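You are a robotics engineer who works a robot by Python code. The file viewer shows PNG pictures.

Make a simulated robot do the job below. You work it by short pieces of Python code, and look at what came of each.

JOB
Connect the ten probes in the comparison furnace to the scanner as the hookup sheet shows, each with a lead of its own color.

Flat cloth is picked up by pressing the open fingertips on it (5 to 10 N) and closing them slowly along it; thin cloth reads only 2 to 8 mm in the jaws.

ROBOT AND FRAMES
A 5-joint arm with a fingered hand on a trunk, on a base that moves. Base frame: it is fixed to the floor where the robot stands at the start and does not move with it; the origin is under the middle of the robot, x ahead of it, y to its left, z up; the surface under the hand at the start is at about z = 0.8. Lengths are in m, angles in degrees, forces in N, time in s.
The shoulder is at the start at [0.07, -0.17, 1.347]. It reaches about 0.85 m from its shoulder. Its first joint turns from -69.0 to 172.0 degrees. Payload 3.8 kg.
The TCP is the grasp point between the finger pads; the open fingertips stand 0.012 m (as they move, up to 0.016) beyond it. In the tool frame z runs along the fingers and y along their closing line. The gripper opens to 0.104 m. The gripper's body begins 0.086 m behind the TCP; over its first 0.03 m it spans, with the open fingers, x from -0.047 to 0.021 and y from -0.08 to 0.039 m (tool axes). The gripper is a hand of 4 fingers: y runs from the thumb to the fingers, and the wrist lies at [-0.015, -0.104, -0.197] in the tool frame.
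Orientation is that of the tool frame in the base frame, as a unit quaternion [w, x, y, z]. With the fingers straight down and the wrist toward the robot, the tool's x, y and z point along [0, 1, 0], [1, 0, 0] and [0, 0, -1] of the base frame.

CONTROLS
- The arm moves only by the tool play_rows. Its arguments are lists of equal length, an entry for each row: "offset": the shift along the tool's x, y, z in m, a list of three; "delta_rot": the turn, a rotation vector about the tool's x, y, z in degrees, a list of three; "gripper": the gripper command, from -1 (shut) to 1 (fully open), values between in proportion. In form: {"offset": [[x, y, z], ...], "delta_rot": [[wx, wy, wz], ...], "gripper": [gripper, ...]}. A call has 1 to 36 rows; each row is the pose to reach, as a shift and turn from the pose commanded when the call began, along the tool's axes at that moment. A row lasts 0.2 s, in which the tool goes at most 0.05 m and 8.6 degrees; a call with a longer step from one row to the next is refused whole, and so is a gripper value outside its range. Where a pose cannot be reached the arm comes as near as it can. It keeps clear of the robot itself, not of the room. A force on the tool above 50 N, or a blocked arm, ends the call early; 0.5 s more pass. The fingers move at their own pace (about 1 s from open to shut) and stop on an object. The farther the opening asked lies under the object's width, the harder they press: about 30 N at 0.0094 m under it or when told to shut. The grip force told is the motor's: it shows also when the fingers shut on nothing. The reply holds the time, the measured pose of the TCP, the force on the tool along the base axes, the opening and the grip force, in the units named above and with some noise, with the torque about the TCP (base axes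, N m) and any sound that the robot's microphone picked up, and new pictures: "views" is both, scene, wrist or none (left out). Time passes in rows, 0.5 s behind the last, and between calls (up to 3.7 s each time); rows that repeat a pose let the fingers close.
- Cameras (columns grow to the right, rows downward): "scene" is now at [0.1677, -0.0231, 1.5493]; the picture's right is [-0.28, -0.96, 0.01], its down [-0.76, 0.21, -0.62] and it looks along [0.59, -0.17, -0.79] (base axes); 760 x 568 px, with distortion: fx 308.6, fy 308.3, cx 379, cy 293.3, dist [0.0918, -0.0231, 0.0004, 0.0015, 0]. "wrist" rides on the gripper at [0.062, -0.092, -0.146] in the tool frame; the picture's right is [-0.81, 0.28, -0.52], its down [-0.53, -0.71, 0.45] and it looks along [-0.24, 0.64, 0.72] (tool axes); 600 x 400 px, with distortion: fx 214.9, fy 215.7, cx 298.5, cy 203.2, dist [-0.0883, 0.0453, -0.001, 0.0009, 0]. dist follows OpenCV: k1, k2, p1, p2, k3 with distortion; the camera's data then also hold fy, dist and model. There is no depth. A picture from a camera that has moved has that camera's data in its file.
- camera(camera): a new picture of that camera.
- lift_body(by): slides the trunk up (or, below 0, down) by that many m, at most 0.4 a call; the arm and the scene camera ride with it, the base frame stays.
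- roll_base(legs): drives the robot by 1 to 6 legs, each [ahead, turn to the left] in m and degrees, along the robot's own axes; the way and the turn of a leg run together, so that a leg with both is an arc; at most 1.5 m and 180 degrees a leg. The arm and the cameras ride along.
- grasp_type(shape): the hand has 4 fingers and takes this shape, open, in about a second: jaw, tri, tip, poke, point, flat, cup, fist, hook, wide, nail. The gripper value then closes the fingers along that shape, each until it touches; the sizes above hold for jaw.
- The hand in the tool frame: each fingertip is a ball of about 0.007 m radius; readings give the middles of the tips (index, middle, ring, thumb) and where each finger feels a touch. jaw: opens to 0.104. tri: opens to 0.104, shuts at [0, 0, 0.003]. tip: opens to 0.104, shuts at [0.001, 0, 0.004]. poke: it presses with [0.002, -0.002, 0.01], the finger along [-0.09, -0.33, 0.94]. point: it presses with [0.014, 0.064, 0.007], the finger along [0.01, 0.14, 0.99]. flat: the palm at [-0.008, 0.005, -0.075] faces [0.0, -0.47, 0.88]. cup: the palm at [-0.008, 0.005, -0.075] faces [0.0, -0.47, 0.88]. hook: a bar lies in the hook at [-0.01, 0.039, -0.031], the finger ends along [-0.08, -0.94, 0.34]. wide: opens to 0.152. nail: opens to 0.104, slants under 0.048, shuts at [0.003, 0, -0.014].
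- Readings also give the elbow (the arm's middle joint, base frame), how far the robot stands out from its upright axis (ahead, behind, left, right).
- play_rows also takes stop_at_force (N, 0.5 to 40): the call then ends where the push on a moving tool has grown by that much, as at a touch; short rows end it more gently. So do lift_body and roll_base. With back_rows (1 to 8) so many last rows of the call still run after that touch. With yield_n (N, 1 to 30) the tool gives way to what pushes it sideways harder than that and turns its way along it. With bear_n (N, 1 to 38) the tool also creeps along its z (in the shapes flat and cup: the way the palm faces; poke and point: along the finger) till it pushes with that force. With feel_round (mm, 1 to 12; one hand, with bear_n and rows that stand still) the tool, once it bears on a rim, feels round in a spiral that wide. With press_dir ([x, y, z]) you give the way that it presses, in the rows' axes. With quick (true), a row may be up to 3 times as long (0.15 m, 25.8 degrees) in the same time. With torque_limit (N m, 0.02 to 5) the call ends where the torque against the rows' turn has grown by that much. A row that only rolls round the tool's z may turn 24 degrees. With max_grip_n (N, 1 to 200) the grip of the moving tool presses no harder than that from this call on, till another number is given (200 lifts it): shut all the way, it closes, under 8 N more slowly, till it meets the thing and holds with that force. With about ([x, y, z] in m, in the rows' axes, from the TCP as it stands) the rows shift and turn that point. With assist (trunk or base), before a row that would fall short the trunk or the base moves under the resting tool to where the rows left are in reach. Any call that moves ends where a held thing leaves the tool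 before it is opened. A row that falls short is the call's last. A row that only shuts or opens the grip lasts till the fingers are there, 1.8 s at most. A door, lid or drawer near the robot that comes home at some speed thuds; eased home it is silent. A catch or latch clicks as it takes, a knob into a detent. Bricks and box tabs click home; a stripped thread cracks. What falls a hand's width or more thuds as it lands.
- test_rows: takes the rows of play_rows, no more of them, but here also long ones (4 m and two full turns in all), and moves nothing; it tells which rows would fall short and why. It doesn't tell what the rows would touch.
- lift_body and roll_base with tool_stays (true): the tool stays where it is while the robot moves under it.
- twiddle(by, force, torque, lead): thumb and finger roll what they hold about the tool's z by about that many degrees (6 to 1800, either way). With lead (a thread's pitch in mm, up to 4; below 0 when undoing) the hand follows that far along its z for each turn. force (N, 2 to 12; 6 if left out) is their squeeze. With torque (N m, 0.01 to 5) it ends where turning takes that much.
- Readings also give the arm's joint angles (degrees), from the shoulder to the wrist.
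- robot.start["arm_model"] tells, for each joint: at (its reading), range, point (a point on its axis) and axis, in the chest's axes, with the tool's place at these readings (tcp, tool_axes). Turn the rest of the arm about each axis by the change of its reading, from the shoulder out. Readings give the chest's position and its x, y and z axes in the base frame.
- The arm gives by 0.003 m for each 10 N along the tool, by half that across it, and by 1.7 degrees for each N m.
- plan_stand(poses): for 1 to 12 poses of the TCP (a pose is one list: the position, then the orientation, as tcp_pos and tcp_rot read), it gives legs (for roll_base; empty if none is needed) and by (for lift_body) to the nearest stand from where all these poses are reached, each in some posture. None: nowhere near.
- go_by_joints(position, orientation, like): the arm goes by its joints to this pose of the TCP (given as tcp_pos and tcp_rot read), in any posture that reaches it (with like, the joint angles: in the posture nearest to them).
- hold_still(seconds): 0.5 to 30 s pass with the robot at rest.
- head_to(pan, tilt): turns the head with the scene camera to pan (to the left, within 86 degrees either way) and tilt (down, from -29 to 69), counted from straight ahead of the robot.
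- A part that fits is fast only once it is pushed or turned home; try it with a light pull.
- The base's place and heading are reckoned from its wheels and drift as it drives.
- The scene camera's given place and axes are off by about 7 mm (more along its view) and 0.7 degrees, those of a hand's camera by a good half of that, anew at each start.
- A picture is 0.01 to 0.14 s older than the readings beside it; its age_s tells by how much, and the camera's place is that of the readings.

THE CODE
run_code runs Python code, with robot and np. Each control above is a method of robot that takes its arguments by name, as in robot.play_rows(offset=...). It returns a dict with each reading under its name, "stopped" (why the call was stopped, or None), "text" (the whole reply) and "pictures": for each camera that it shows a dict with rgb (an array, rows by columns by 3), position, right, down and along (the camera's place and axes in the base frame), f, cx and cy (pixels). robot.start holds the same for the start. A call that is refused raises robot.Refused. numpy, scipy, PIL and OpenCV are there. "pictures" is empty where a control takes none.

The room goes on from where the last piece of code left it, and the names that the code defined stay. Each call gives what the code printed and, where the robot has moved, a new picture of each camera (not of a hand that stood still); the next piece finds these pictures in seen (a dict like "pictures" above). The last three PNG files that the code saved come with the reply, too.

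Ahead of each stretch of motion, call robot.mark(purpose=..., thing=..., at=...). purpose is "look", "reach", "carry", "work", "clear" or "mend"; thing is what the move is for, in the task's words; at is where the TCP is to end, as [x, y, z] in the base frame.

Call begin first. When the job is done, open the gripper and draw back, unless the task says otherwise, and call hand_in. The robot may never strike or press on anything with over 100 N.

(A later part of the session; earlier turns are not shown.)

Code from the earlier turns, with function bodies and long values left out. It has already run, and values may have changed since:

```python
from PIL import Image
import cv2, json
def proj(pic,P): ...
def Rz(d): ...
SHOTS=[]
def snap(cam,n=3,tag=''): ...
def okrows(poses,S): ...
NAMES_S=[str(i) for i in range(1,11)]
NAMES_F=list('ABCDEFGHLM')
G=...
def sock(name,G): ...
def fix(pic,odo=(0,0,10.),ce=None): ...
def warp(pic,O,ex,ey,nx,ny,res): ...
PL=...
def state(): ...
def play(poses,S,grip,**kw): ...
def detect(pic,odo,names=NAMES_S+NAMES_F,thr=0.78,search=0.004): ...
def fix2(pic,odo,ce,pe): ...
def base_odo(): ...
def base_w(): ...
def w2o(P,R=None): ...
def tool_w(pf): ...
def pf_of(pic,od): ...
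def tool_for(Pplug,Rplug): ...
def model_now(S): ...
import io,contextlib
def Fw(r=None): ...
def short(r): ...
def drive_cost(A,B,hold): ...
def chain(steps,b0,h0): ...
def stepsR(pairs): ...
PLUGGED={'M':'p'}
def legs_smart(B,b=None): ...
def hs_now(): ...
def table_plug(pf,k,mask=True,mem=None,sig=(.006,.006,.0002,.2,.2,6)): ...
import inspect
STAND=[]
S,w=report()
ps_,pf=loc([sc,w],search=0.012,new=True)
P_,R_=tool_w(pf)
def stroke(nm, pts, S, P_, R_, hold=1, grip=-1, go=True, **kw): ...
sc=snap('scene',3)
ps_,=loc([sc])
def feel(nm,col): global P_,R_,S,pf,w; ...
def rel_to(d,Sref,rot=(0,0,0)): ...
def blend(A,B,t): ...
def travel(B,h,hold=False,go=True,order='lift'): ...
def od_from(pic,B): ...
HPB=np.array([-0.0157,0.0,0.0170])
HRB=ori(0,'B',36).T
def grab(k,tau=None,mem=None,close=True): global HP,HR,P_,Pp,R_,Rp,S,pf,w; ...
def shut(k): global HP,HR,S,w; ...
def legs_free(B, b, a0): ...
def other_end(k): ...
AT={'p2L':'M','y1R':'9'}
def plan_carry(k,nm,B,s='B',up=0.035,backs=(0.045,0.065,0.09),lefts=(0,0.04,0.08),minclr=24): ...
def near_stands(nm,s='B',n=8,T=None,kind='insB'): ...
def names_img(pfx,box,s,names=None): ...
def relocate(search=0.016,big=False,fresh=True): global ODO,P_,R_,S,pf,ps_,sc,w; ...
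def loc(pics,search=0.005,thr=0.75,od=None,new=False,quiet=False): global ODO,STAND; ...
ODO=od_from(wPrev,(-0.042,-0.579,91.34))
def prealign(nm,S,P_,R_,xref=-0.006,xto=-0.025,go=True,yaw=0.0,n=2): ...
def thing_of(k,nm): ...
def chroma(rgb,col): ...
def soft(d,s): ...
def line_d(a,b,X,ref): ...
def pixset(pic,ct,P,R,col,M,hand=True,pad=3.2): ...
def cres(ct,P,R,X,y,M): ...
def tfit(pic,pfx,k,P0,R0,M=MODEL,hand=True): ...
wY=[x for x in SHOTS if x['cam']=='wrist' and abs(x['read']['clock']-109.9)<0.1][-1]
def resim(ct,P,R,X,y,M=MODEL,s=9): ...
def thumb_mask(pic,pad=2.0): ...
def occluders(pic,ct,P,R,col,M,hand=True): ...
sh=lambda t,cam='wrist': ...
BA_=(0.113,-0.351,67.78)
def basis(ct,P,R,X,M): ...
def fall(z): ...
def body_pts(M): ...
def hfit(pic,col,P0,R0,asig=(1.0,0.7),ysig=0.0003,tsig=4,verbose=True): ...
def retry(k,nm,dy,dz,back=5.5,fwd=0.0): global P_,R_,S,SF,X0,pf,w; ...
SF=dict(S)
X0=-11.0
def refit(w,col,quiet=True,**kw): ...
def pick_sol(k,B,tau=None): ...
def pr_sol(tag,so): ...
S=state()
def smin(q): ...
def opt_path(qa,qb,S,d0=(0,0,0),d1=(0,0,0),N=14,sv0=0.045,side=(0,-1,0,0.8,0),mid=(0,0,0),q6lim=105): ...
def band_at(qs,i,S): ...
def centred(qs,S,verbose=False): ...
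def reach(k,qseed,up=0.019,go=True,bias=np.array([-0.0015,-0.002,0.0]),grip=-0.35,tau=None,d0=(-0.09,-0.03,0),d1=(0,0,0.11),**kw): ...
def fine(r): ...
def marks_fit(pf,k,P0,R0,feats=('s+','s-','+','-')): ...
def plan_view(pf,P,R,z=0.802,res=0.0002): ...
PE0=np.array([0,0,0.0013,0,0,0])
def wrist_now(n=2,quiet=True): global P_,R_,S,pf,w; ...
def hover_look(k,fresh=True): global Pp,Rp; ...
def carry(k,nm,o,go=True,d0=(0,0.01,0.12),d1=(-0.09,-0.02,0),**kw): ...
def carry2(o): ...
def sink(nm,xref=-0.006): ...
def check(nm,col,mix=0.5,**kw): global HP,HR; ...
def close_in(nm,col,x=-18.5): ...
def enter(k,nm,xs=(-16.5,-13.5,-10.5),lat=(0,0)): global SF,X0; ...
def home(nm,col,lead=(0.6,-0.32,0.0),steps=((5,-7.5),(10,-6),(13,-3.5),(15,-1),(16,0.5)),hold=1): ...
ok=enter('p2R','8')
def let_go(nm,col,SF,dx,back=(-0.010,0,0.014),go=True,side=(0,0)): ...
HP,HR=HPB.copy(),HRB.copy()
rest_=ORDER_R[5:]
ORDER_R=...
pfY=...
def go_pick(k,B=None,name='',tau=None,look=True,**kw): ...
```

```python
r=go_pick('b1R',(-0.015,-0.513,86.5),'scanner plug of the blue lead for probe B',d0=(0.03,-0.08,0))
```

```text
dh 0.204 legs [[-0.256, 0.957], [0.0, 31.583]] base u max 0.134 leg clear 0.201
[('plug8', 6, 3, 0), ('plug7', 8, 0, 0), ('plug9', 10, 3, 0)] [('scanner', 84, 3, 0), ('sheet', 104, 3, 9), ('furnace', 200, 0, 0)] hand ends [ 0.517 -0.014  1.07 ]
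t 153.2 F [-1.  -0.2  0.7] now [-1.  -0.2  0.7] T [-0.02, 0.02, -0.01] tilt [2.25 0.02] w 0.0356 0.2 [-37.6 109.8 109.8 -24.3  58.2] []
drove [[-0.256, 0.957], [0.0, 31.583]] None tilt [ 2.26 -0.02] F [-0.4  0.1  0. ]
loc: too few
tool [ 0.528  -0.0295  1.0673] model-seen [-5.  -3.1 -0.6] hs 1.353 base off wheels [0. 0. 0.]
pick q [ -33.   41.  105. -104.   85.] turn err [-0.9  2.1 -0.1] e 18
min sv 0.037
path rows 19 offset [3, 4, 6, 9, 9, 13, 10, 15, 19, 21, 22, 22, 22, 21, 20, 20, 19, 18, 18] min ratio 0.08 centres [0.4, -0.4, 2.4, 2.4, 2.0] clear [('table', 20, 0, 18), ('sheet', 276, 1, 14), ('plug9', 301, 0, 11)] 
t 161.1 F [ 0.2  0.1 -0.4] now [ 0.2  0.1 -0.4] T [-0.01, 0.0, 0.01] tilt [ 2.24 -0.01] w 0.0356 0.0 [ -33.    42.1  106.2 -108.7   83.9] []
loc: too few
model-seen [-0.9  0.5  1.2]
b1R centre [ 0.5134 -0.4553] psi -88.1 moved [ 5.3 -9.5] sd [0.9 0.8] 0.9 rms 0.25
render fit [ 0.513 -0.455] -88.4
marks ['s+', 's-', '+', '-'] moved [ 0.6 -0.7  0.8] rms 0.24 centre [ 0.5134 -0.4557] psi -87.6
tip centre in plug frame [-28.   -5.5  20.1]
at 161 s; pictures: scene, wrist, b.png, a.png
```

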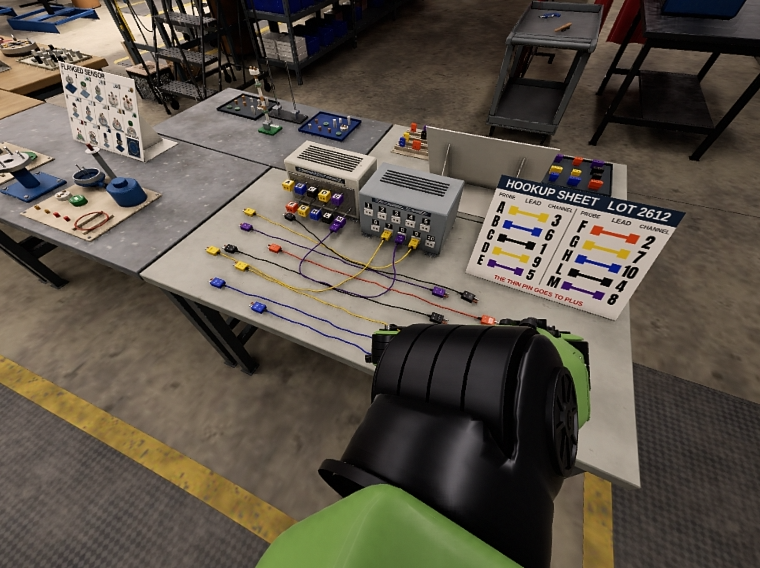

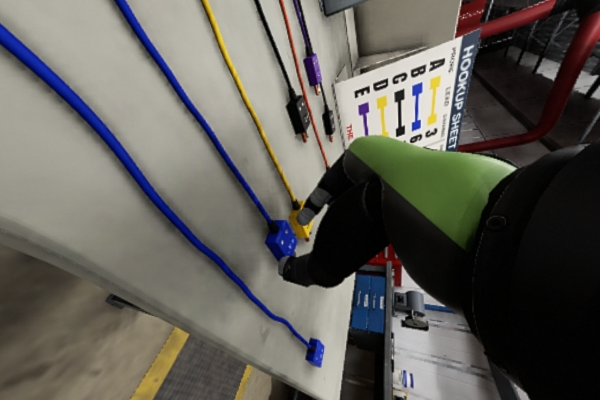

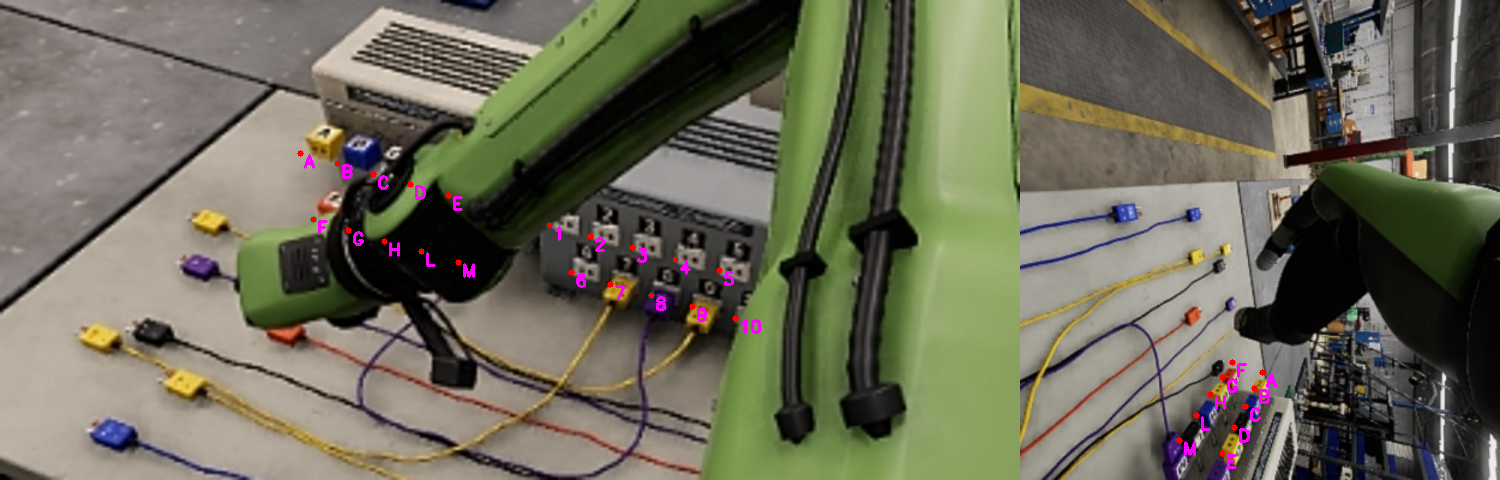

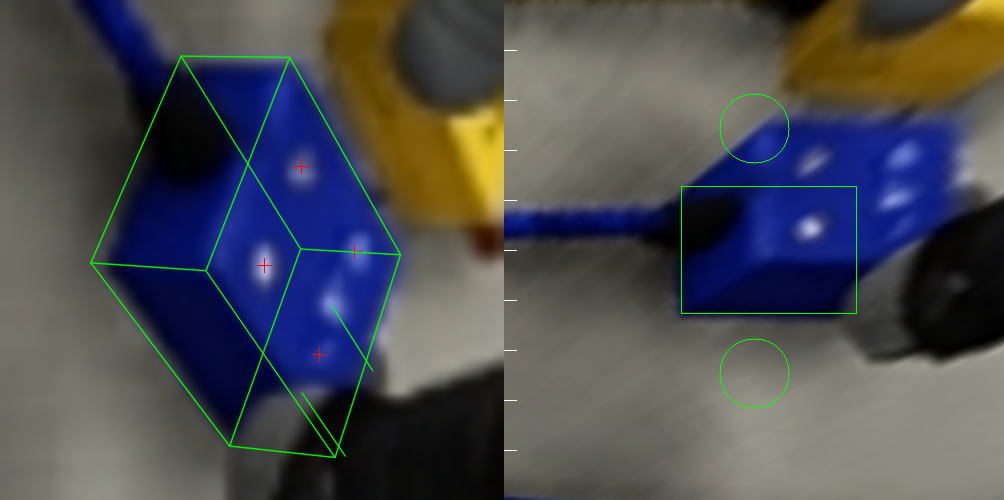

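```python
def relocate(search=0.022,fresh=True,show_=True):
    global S,w,sc,pf,ps_,P_,R_,ODO
    S=state()
    if fresh: w=snap('wrist',2);sc=snap('scene',2)
    b=base_w();od0=ODO.copy();best=None;names=[k for k in NAMES_S+NAMES_F if k not in PLUGGED];bo=base_odo()
    for dy in (0,-0.8,0.8,-1.6,1.6):
        od=od0+[0,0,dy];od[:2]+=(Rz(od0[2])[:2,:2]-Rz(od[2])[:2,:2])@bo[:2];D=[d for pic in (sc,w) for d in detect(pic,od,names,0.74,0.012)]
        if D:
            sh_=np.array([d[3:5] for d in D]);n_=max((np.linalg.norm(sh_-x,axis=1)<0.004).sum() for x in sh_)-abs(dy)*0.6
            if best is None or n_>best[0]: best=(n_,od)
    ps_,pf=loc([sc,w],search=0.012,od=od0 if best is None else best[1],new=True)
    if not any(g[0][0] is w for g in STAND): pf=fix2(w,ODO,None,PE0)
    P_,R_=tool_w(pf);print('tool',P_.round(4),'model-seen',((model_now(S)[0]-P_)*1e3).round(1),'hs %.3f'%hs_now(),'base off wheels',(base_w()-b).round(3))
    c=proj(ps_,[0.88,0.0,0.87]);x0=int(np.clip(c[0]-170,0,420));y0=int(np.clip(c[1]-80,0,408))
    if show_: Image.fromarray(np.hstack([names_img(ps_,(x0,y0,x0+340,y0+160),2.5),names_img(pf,(100,0,500,400),1.0)])).save('b.png')
relocate();PL['b1R']=(0.508,-0.446,-88.5);hover_look('b1R');r=grab('b1R')
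```

```text
loc ['1,2,3,4,5,6,10,A,D,F,G,', ''] rms 0.06 pe [[-0.0, -0.0, 0.0, -0.0, -0.0, 0.0]] base [-0.015 -0.514 86.305]
tool [ 0.5047 -0.4342  0.8302] model-seen [-0.9  0.5  1.2] hs 1.353 base off wheels [-0.001 -0.001  1.008]
loc [''] rms 0.06 pe  base [-0.015 -0.514 86.306]
model-seen [-0.9  0.5  1.2]
b1R centre [ 0.5111 -0.447 ] psi -87.0 moved [ 3.1 -1. ] sd [0.9 0.8] 0.9 rms 0.25
render fit [ 0.5107 -0.4465] -87.4
marks ['s+', 's-', '+', '-'] moved [ 0.6 -0.7  0.8] rms 0.24 centre [ 0.511  -0.4472] psi -86.7
tip centre in plug frame [-28.   -5.5  20.1]
turn err [-0.6  1.4 -0. ] offset 16 
t 161.9 F [-0.1 -0.2 -0.7] now [-0.1 -0.2 -0.7] T [0.0, 0.03, 0.03] tilt [2.23 0.  ] w 0.0356 0.1 [ -35.    42.2  104.1 -103.1   85.4] []
tip centre in plug frame [-19.    0.1   3. ] hand turn [-0.5 -1.9 -0.2] None
t 163.4 F [-0.1 -0.2  0.2] now [-0.8  1.1 -0.6] T [0.02, 0.01, 0.0] tilt [ 2.24 -0.01] w 0.0191 29.8 [ -35.    42.2  104.1 -103.    85.4] []
[[-0.0006, 0.0157, 0.0033], [-0.0077, -0.0024, -0.0532], [-0.0252, -0.0068, -0.0614], [0.0004, -0.0175, 0.0017]] [[-0.0001, 0.0119, 0.003], None, None, [-0.0005, -0.0139, 0.0024]]
held: pinch in plug [-19.6   0.1   5.1] tau 36.2 yaw 0.6 roll -1.5 res {'s+': [0.2, -0.3], 's-': [0.2, -0.0], '+': [0.1, 0.0]} pin tip [-25.   -0.5  27. ]
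at 163 s; pictures: scene, wrist, b.png, a.png
```

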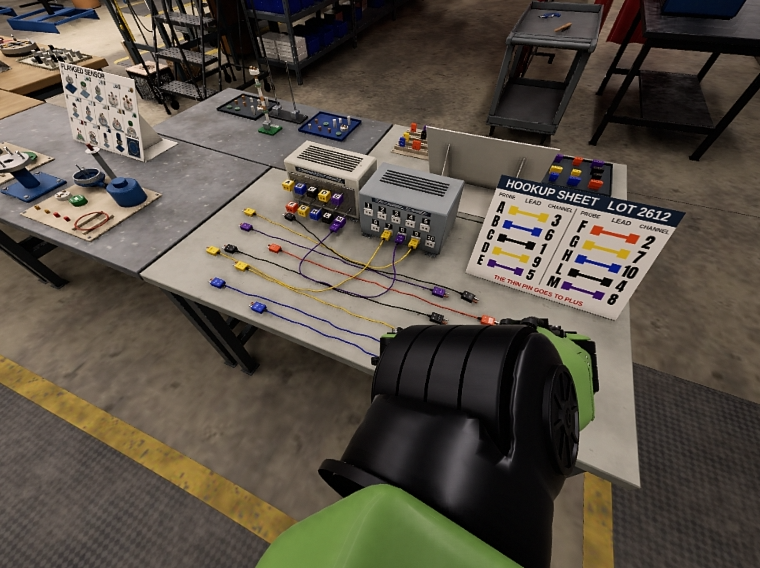

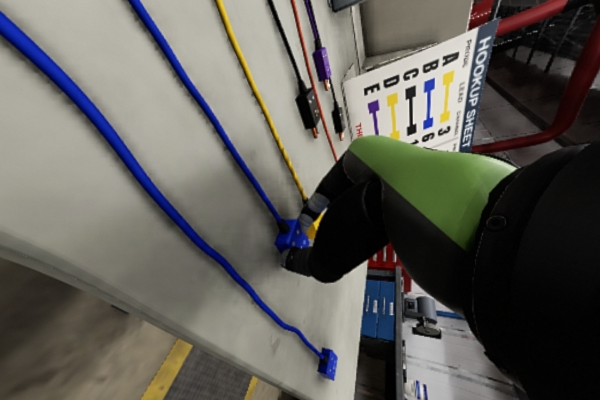

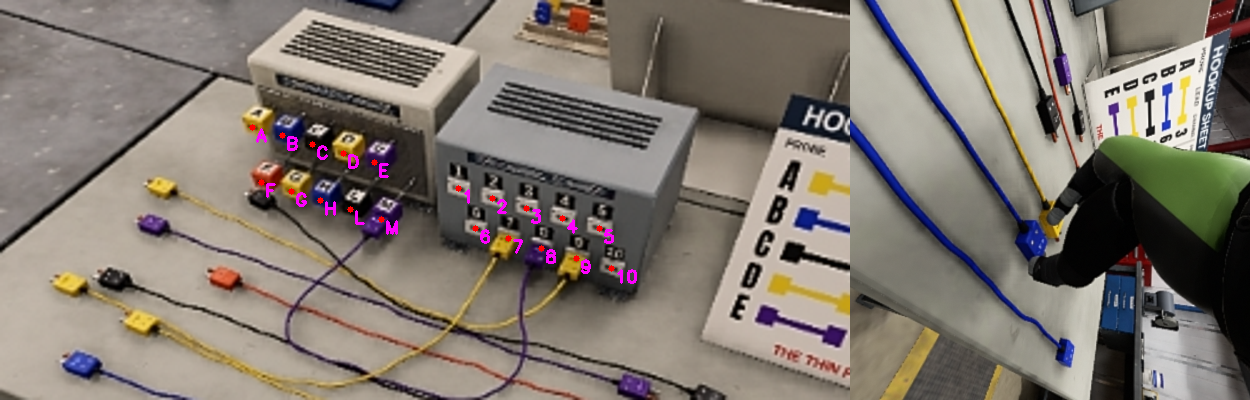

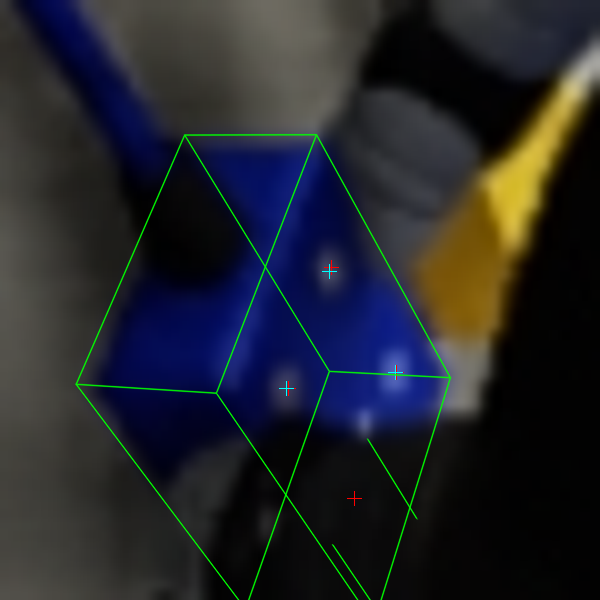

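```python
near_stands('6')
for B in ((0.155,-0.272,55),(0.15,-0.24,55),(0.14,-0.25,58),(0.155,-0.23,58)): o=plan_carry('b1R','6',np.array(B),backs=(0.05,0.07),lefts=(0,0.03))
```

```text
[ 0.155 -0.272 55.   ] 0.0 e 9 h 1.108 ru 1.0 ratio 0.30 m 18 [-43. 129. 108. -24.  77.]
[ 0.155 -0.247 50.   ] 0.0 e 8 h 1.072 ru 1.1 ratio 0.32 m 12 [-40. 135. 108. -19.  80.]
[ 0.155 -0.247 55.   ] 0.5 e 7 h 1.125 ru 1.1 ratio 0.23 m 24 [-42. 122. 109. -24.  71.]
[ 0.13  -0.247 50.   ] 0.4 e 10 h 1.061 ru 1.5 ratio 0.32 m 12 [-40. 135. 103. -14.  80.]
[ 0.155 -0.222 50.   ] 0.4 e 6 h 1.093 ru 1.3 ratio 0.24 m 19 [-40. 128. 110. -21.  74.]
[ 0.13  -0.272 55.   ] 0.9 e 12 h 1.099 ru 1.3 ratio 0.30 m 18 [-43. 129. 102. -18.  77.]
[ 0.13  -0.247 55.   ] 1.3 e 10 h 1.117 ru 1.6 ratio 0.23 m 24 [-42. 122. 104. -19.  71.]
[ 0.155 -0.197 45.   ] 0.8 e 4 h 1.052 ru 1.6 ratio 0.25 m 12 [-36. 135. 109. -15.  77.]
stand [ 0.155 -0.272 55.   ] h 1.123 q [-45. 131. 106. -22.  81.] | back 0.070 left 0.00 dh -0.194 strain -0.092 legs [[0.0, -31.503], [0.296, 0.0]] [('plug7', 29, 16, 14), ('scanner', 51, 15, 15)] plug [[0.43, -0.01], [0.53, -0.12], [0.6, -0.25], [0.67, -0.27], [0.74, -0.17]]
stand [ 0.15 -0.24 55.  ] h 1.142 q [-44. 123. 106. -22.  73.] | back 0.050 left 0.00 dh -0.176 strain -0.154 legs [[0.0, -23.462], [0.32, -8.0]] [('plug7', 28, 16, 14), ('scanner', 32, 15, 15)] plug [[0.47, -0.02], [0.57, -0.14], [0.63, -0.25], [0.69, -0.19], [0.76, -0.13], [0.82, -0.08]]
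stand [ 0.14 -0.25 58.  ] h 1.159 q [-45. 118. 104. -22.  70.] | back 0.050 left 0.00 dh -0.158 strain -0.111 legs [[0.0, -24.828], [0.306, -4.0]] [('plug7', 25, 16, 14), ('scanner', 32, 15, 15)] plug [[0.5, -0.04], [0.59, -0.16], [0.65, -0.3], [0.71, -0.22], [0.77, -0.14]]
stand [ 0.155 -0.23  58.   ] h 1.177 q [-44. 112. 107. -25.  64.] | back 0.050 left 0.00 dh -0.140 strain -0.065 legs [[0.0, -27.307], [0.331, 0.0], [0.0, -0.999]] [('plug7', 33, 16, 14), ('scanner', 33, 15, 16)] plug [[0.49, -0.06], [0.58, -0.18], [0.64, -0.32], [0.7, -0.26], [0.76, -0.15], [0.82, -0.07]]
at 163 s; pictures: scene, wrist
```

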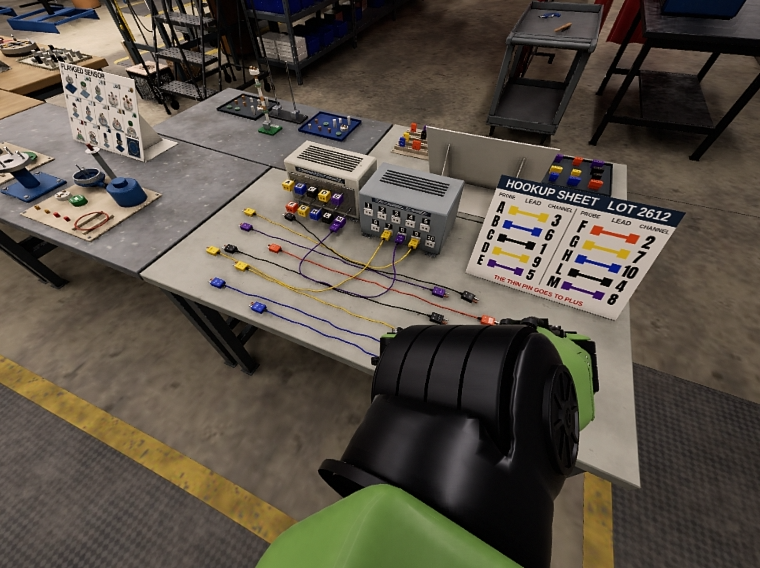

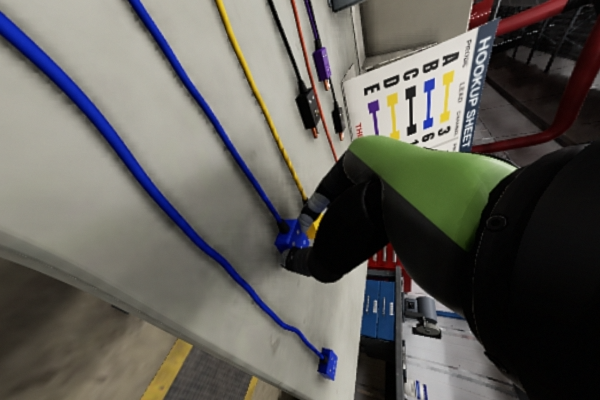

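```python
src=inspect.getsource(plan_carry).replace("minclr=24)","minclr=24,high=False)").replace("dh=a_['h']+up-hs_now();","dh=0 if high else a_['h']+up-hs_now();");exec(src)
o=plan_carry('b1R','6',np.array((0.15,-0.24,55)),backs=(0.04,),lefts=(0,),high=True)
r=carry('b1R','6',o,d1=(0.0,-0.10,-0.03))
if r:
    print('face-socket',((P_+R_@HP-sock('6',G)[0])*1e3).round(1));HP,HR,im=refit(w,'b');Image.fromarray(im).save('a.png');prealign('6',S,P_,R_,xto=-0.027,go=False)
```

```text
stand [ 0.15 -0.24 55.  ] h 1.142 q [-44. 123. 106. -22.  73.] | back 0.040 left 0.00 dh 0.000 strain -0.105 legs [[0.0, -23.462], [0.32, -8.0]] [('scanner', 76, 16, 15), ('furnace', 139, 15, 15)] plug [[0.48, -0.02], [0.58, -0.14], [0.64, -0.25], [0.7, -0.19], [0.77, -0.13], [0.83, -0.08]]
min sv 0.036
path rows 18 offset [17, 18, 19, 19, 20, 20, 20, 19, 16, 13, 19, 21, 15, 10, 6, 2, 1, 2] min ratio 0.14 centres [-3.2, -2.8, 2.0, 2.0, 1.2, 0.4] (test doubts [17]) clear [('table', 12, 19, 0), ('sheet', 279, 2, 0), ('plug9', 315, 1, 4)] 
t 167.6 F [-0.4 -0.5 -0.4] now [-0.4 -0.5 -0.4] T [0.01, 0.03, 0.01] tilt [ 2.25 -0.01] w 0.0189 29.5 [-42.3 119.6 114.1 -28.9  69. ] []
drove [[0.0, -23.462], [0.32, -8.0]] None tilt [ 2.23 -0.06] F [0.1 0.1 0.3]
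loc ['2,4,5,6,10,A,D,F,G,', '1,2,3,4,6,'] rms 0.05 pe [[-0.8, -0.7, 0.5, -0.0, 0.0, 0.0], [0.8, 0.7, -0.1, 0.1, -0.0, -0.0]] base [ 0.147 -0.236 54.32 ]
tool [ 0.8281 -0.084   1.0592] model-seen [-5.4  2.4  1.4] hs 1.353 base off wheels [ 0.003 -0.001 -0.734]
face-socket [-34.8 -12.9 206.4]
fits (pin tip in tool; tau): [([-24.1, -0.9, 27.3], 37.2), ([-24.0, -1.2, 26.9], 36.5), ([-25.2, -2.5, 27.4], 35.3)]
dh -222.5 q [-41. 120. 107. -18.  68.] turn at start [ 1.  -1.  -0.1] at end [-1.   0.6 -0.2] e 3..10
way down [('plug7', 10, 3, 7), ('scanner', 22, 16, 3), ('table', 40, 16, 7)]
path rows 1 offset [6] min ratio 0.10 centres [-2.4] clear [('scanner', 86, 16, 0), ('furnace', 140, 15, 0), ('upper', 194, 0, 0)] 
NOT RUN
at 173 s; pictures: scene, wrist, b.png, a.png
```

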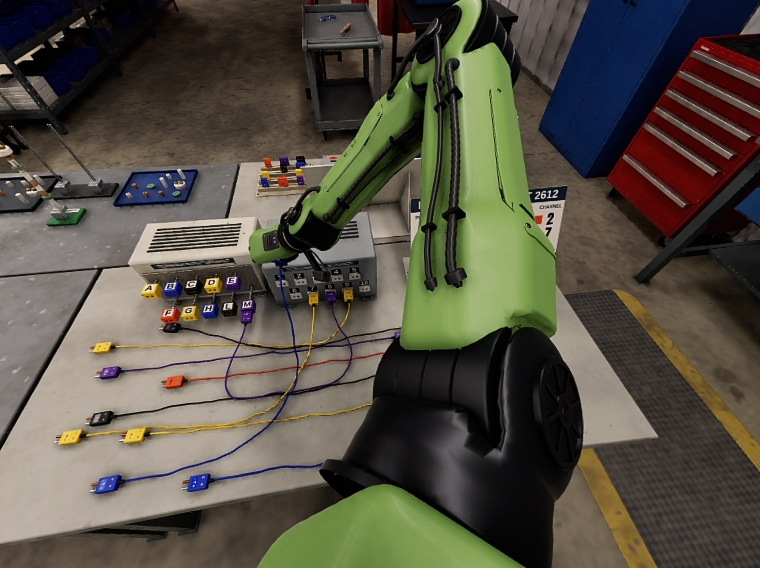

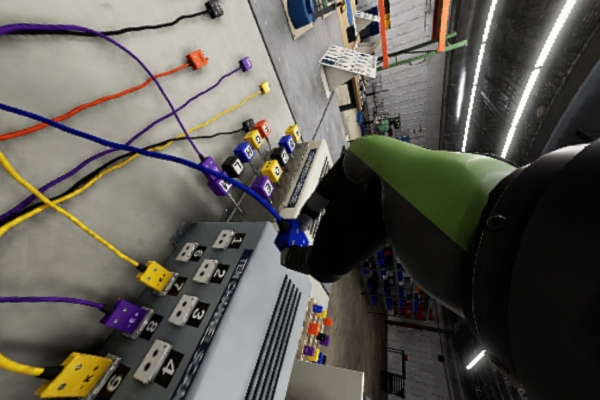

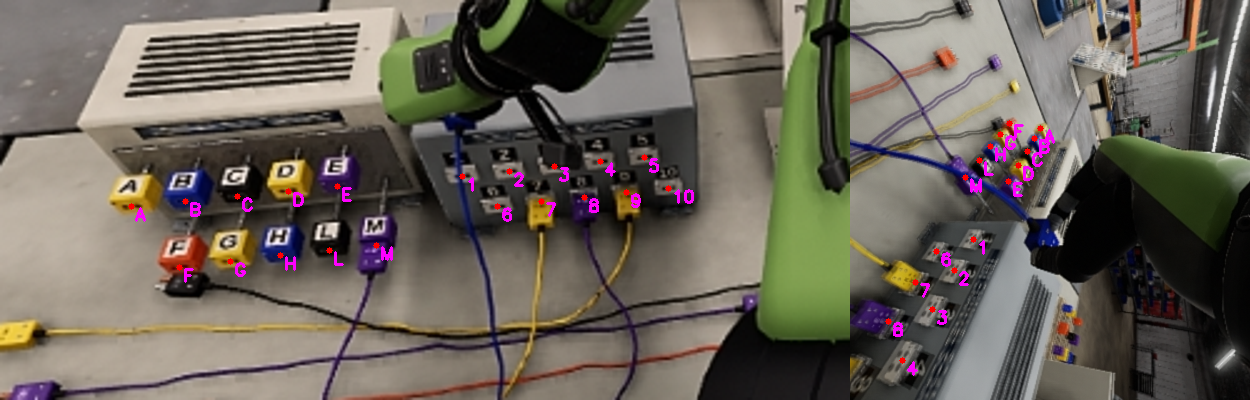

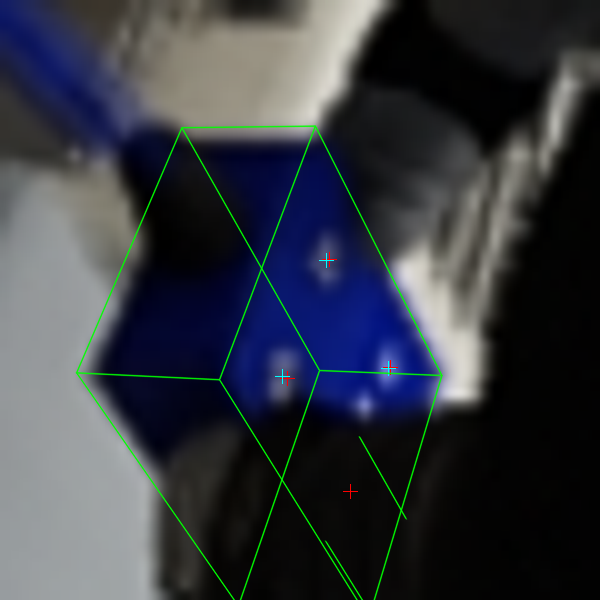

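```python
r=prealign('6',S,P_,R_,xto=-0.026)
if r:
    t=check('6','b',0.7)
    if abs(t[1])<4.5 and abs(t[2])<5 and t[0]<-5: t=close_in('6','b')
```

```text
dh -222.5 q [-41. 120. 107. -18.  68.] turn at start [ 1.  -0.9 -0.1] at end [-1.   0.6 -0.2] e 3..10
way down [('plug7', 10, 3, 7), ('scanner', 21, 16, 3), ('table', 39, 16, 7)]
path rows 1 offset [6] min ratio 0.10 centres [-2.4] clear [('scanner', 86, 16, 0), ('furnace', 140, 15, 0), ('upper', 194, 0, 0)] 
t 174.1 F [ 1.1  0.1 -0.8] now [ 1.1  0.1 -0.8] T [-0.01, -0.01, 0.02] tilt [2.23 0.02] w 0.0188 29.6 [-39.1 118.3 113.3 -23.6  66.6] []
t 177.2 F [-0.3 -0.1 -0.7] now [-0.3 -0.1 -0.7] T [-0.01, 0.02, -0.04] tilt [2.22 0.01] w 0.0188 29.7 [-39.2 117.9 111.8 -22.7  66. ] []
loc ['2,A,G,'] rms 0.06 pe [[-0.0, -0.1, 0.8, 0.1, 0.0, -0.0]] base [ 0.147 -0.236 54.349]
fits (pin tip in tool; tau): [([-24.8, -1.0, 26.1], 35.4), ([-23.8, -1.3, 26.8], 36.7), ([-25.3, -1.8, 26.7], 34.7)]
new estimate moves the pin tips by [-0.3  0.3  0.6]
pin tips [-13.7   5.4   4.1] deg [ 1.2 -0.8  0.8]
at 177 s; pictures: scene, wrist, a.png
```

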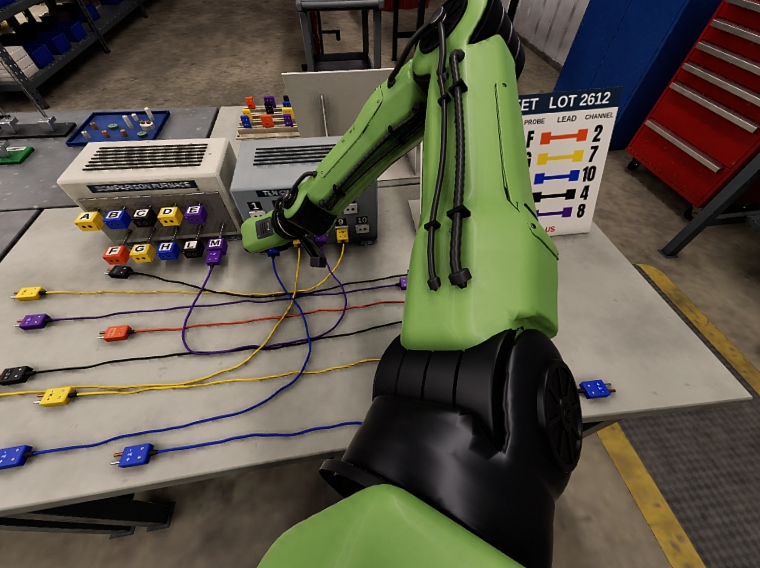

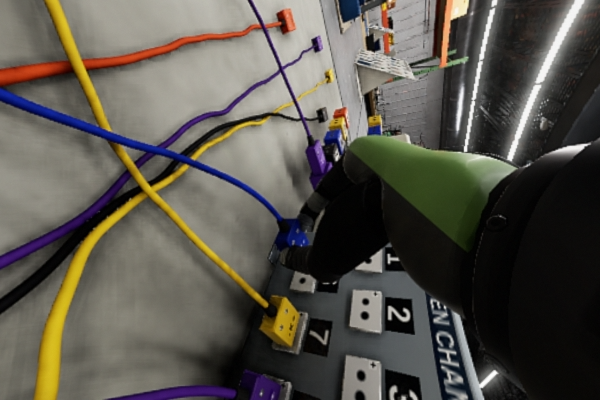

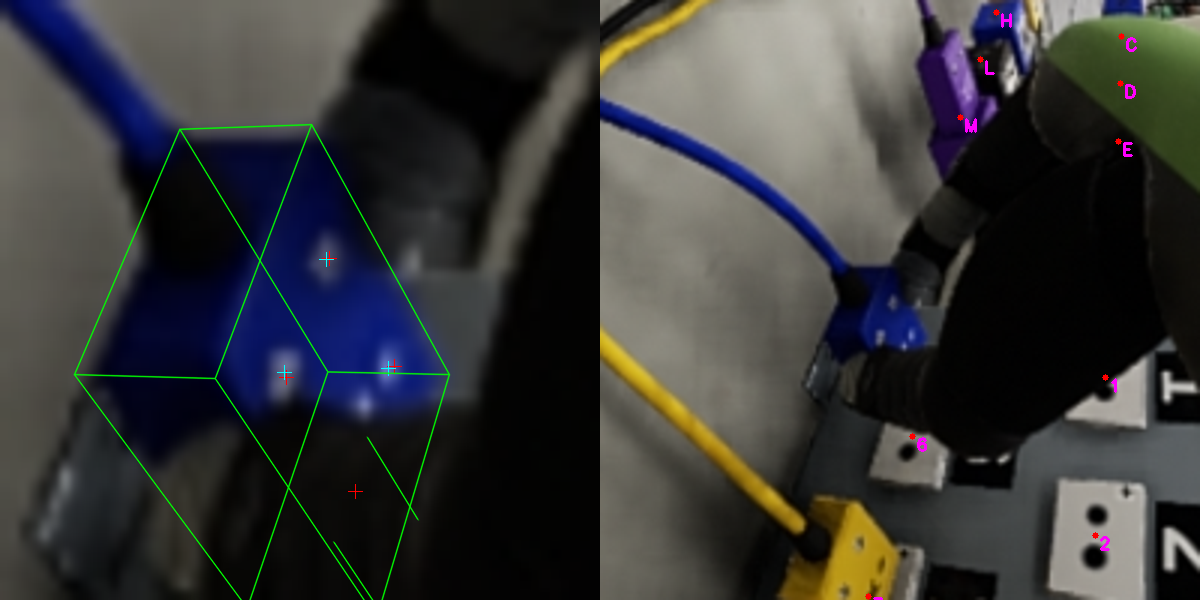

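```python
REF=[dict(x,**x['pose']) for x in SHOTS if 'pose' in x and x['cam']=='wrist' and 'od' in x]
print([(x['id'],x['read']['clock']) for x in REF])
def patch(pfx,c,wd=0.03,ht=0.026,res=0.00025,ex=np.array([0,-1.,0]),ey=np.array([0,0,-1.])): return warp(pfx,c,ex,ey,int(wd/res)|1,int(ht/res)|1,res)
byt=lambda t:[x for x in REF if abs(x['read']['clock']-t)<0.3][-1]
rows_=[]
for t in (122.2,143.4,131.2,173.1):
    try: p=byt(t)
    except Exception: continue
    rows_.append(np.ascontiguousarray(warp(p,np.array([0.884+0.008,-0.16,0.895]),np.array([0,-1.,0]),np.array([0,0,-1.]),750,350,0.0004)))
Image.fromarray(np.vstack([np.hstack(rows_[:2]),np.hstack((rows_[2:]+rows_[:1])[:2])])).save('a.png')
```

```text
[(65, 122.2), (67, 124.8), (68, 126.1), (69, 126.1), (70, 127.6), (71, 129.1), (72, 131.2), (73, 137.3), (74, 137.3), (75, 138.2), (77, 143.4), (78, 145.1), (79, 145.8), (80, 146.9), (81, 148.4), (82, 150.4), (86, 161.1), (88, 161.1), (89, 161.9), (91, 171.2), (93, 177.2)]
at 177 s; pictures: a.png
```

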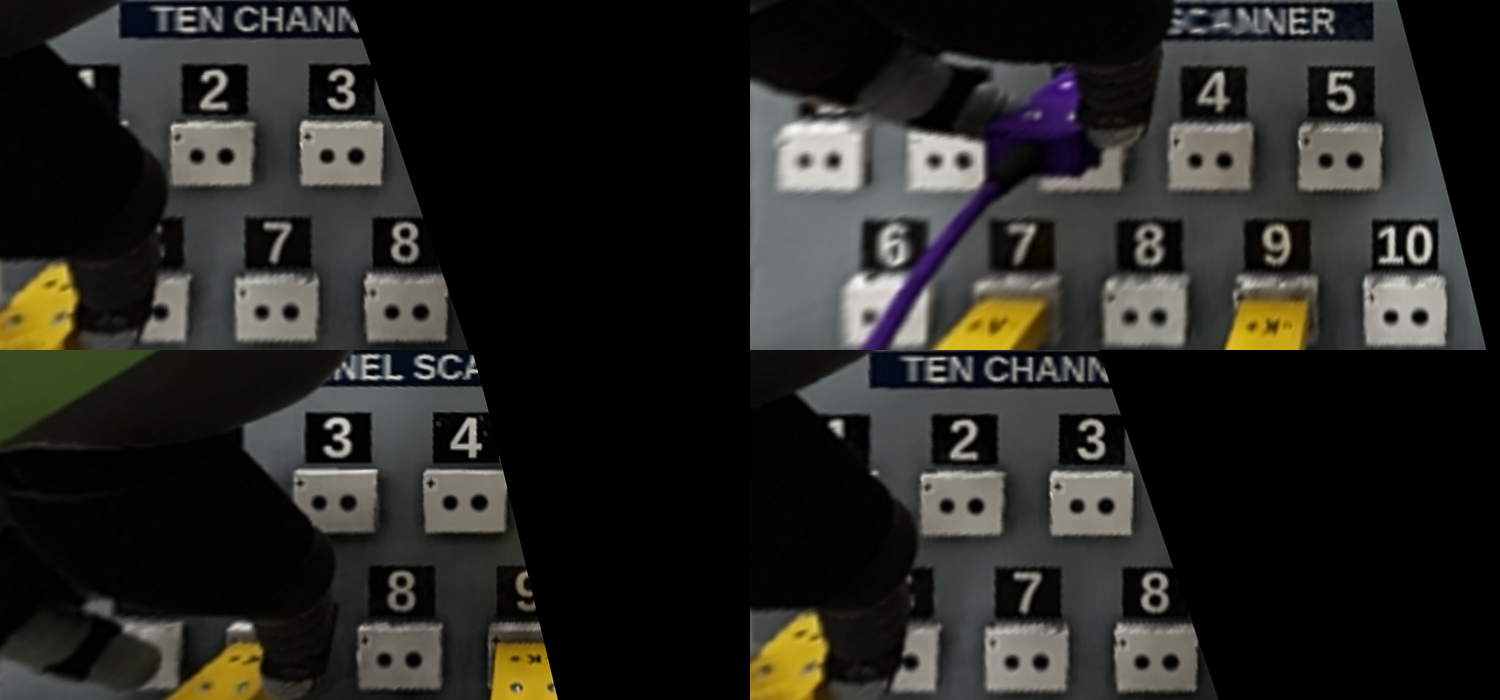

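```python
LRES=0.0003
def gpatch(pfx,c,m=0): 
    return np.ascontiguousarray(warp(pfx,c,np.array([0,-1.,0]),np.array([0,0,-1.]),71+2*m,59+2*m,LRES).astype(np.float32).mean(2))
def match(pfx,c,T,search):
    uv=proj(pfx,c+np.array([[0,0.011,0.009],[0,-0.011,0.009],[0,0.011,-0.009],[0,-0.011,-0.009]]));H_,W_=pfx['rgb'].shape[:2]
    if (c-pfx['position'])@pfx['along']<0.04 or uv.min()<1 or uv[:,0].max()>W_-2 or uv[:,1].max()>H_-2: return None
    m=int(search/LRES);cc=cv2.matchTemplate(gpatch(pfx,c,m),T,cv2.TM_CCOEFF_NORMED);j,i=np.unravel_index(cc.argmax(),cc.shape)
    if i in(0,2*m) or j in(0,2*m): return None
    sub=lambda a,b,d:0.5*(a-d)/(a-2*b+d);return (i-m+sub(cc[j,i-1],cc[j,i],cc[j,i+1]))*LRES,(j-m+sub(cc[j-1,i],cc[j,i],cc[j+1,i]))*LRES,float(cc.max())
old9=[]
for t,B in ((66.3,BA_),(68.1,BA_),(80.5,(0.115,-0.35,47.51)),(82.5,(0.115,-0.35,47.51)),(74.1,BA_)):
    with contextlib.redirect_stdout(io.StringIO()):
        keep=dict(PLUGGED);PLUGGED.clear();PLUGGED['M']='p';old9.append(pf_of(sh(t),od_from(sh(t),B)));PLUGGED.update(keep)
allv=old9+[x for x in REF if x['id'] in (65,67,70,72,77,78,82,91)]
SRC={'1':old9[4],'2':byt(122.2),'3':byt(131.2),'4':byt(145.1),'5':old9[3],'6':old9[4],'7':byt(122.2),'8':byt(131.2),'9':old9[1],'10':old9[3]}
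for d in (0.003,0.004,0.005,0.006):
    e=[]
    for k,s_ in SRC.items():
        c=sock(k,G)[0]+[d,0,0.0255];T=gpatch(s_,c)
        e+=[m[:2] for v_ in allv if v_ is not s_ for m in [match(v_,c,T,0.004)] if m and m[2]>0.85]
    print(d,len(e),(np.sqrt(np.mean(np.square(e),0))*1e3).round(2))
Image.fromarray(np.hstack([gpatch(s_,sock(k,G)[0]+[0.0045,0,0.0255]) for k,s_ in SRC.items()]).astype(np.uint8)).resize((1420,118)).save('a.png')
```

```text
0.003 25 [0.38 0.26]
0.004 26 [0.13 0.08]
0.005 26 [0.37 0.32]
0.006 26 [0.71 0.59]
at 177 s; pictures: a.png
```

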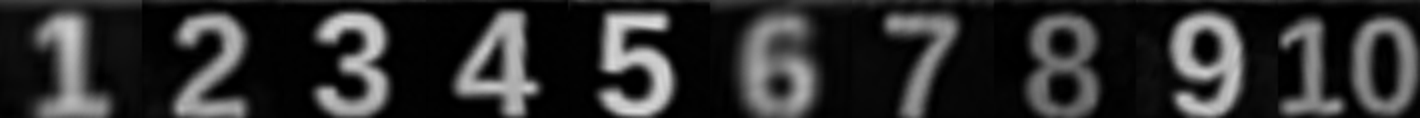

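```python
LM=[(sock(k,G)[0]+[0.004,0,0.0248],gpatch(s_,sock(k,G)[0]+[0.004,0,0.0248])) for k,s_ in SRC.items()]
def extra_obs(pic,od,search):
    pfx=fix(pic,od);out=[]
    for c,T in LM:
        px=pic['f']/np.linalg.norm(c-pfx['position']);Tb=cv2.GaussianBlur(T,(0,0),max(0.3,np.sqrt(max((0.6/px)**2-0.0005**2,0))/LRES));m=match(pfx,c,Tb,search)
        if m and m[2]>0.86: out.append((pic,c,proj(pfx,c+[0,-m[0],-m[1]])))
    return out
t=check('6','b',0.3);t=close_in('6','b')
```

```text
loc ['2,A,G,**'] rms 0.06 pe [[0.2, -0.0, 0.8, 0.1, 0.0, 0.0]] base [ 0.147 -0.236 54.365]
fits (pin tip in tool; tau): [([-24.7, -1.0, 26.1], 35.4), ([-23.8, -1.3, 26.8], 36.7), ([-25.3, -1.9, 26.7], 34.6)]
new estimate moves the pin tips by [-0.1  0.   0.2]
pin tips [-13.4   5.6   4.1] deg [ 1.3 -0.8  0.9]
turn left [ 1.  -0.9 -0.1] [ 0.8 -0.8 -0. ] e 6 
t 178.1 F [ 0.2 -0.1 -0.9] now [ 0.2 -0.1 -0.9] T [0.03, 0.01, 0.03] tilt [2.23 0.02] w 0.0188 30.2 [-39.9 117.9 109.7 -21.5  66.5] []
loc ['2,3,A,**'] rms 0.07 pe [[0.3, 0.3, -0.4, 0.2, 0.0, 0.1]] base [ 0.148 -0.237 54.421]
fits (pin tip in tool; tau): [([-24.6, -1.0, 26.1], 35.5), ([-23.9, -1.2, 26.9], 36.7), ([-24.7, -1.4, 27.1], 35.6)]
new estimate moves the pin tips by [-0.2  0.3 -0.2]
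pin tips [-2.6  0.3 -0.6] deg [ 1.1 -0.7  0.3]
at 178 s; pictures: scene, wrist, a.png
```

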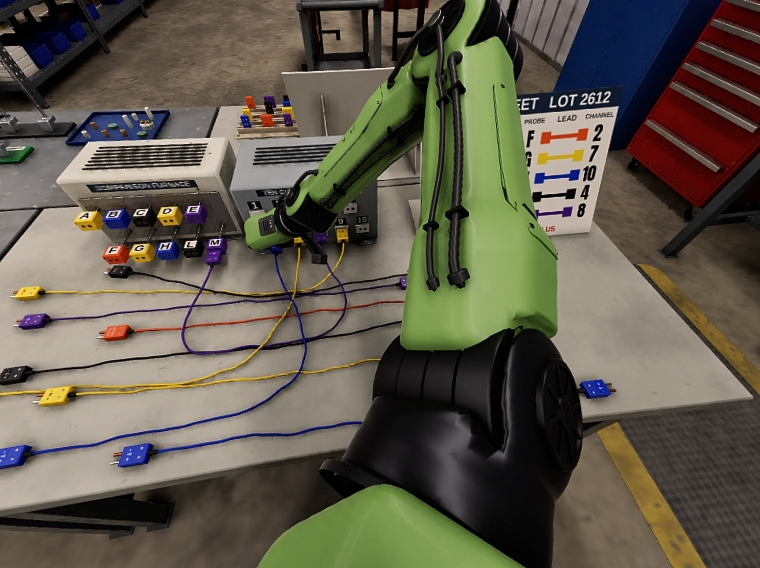

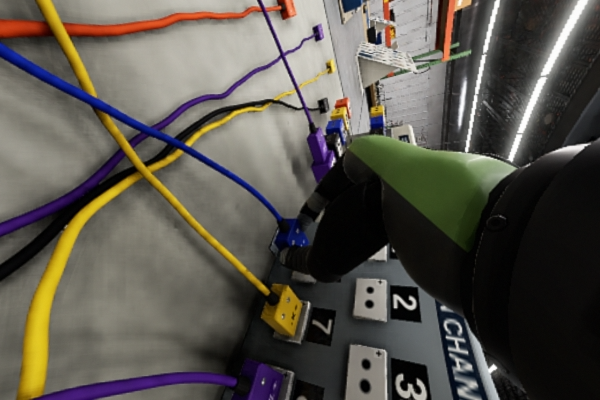

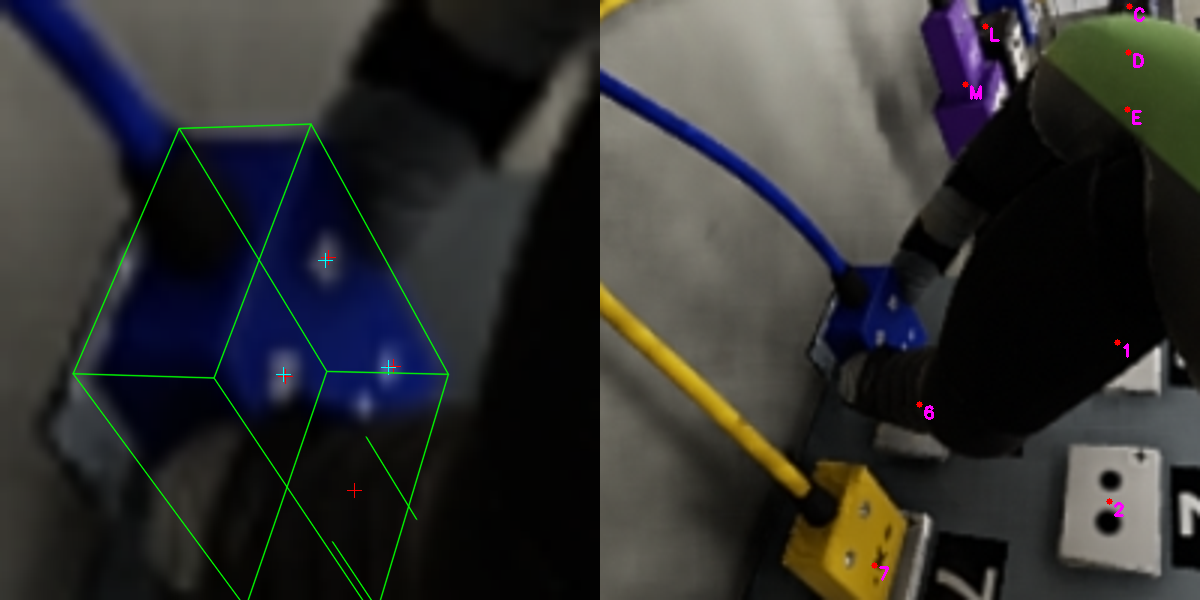

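```python
ok=enter('b1R','6',xs=(-16.3,-13.5,-10.5),lat=(0,0.4))
if ok: print('snap',home('6','b',lead=(0.6,-0.33,-0.05)))
```

```text
turn left [ 1.1 -1.  -0. ] [ 0.9 -0.7  0. ] e 7 
t 179.0 F [-1.   0.2 -0.1] now [-1.   0.2 -0.1] T [0.02, -0.01, 0.04] tilt [2.23 0.01] w 0.0188 29.6 [-40.6 118.7 108.4 -20.6  67.4] []
face [-12.   -0.6   0.2] F [-1.   0.2 -0.1]
t 180.5 F [-14.3   6.7   1.7] now [-14.3   6.7   1.7] T [0.03, 0.03, 0.16] tilt [ 2.08 -0.02] w 0.0193 29.7 [-41.1 118.9 104.2 -15.5  67.4] ['heard: snap']
tips [[1.0, 17.8, 3.9], [2.0, -15.8, 1.8]] in socket frame [[-17.9, 16.1, 3.2], [-18.6, -17.6, 4.2]]
depth: face at 1.0 mm side [-0.2 -0.3] deg [-0.1 -0.8  0.9] rms 0.17
force [-14.3   6.7   1.7] moment at the pins [-0.027 -0.024 -0.017]
snap True
at 181 s; pictures: scene, wrist, a.png
```

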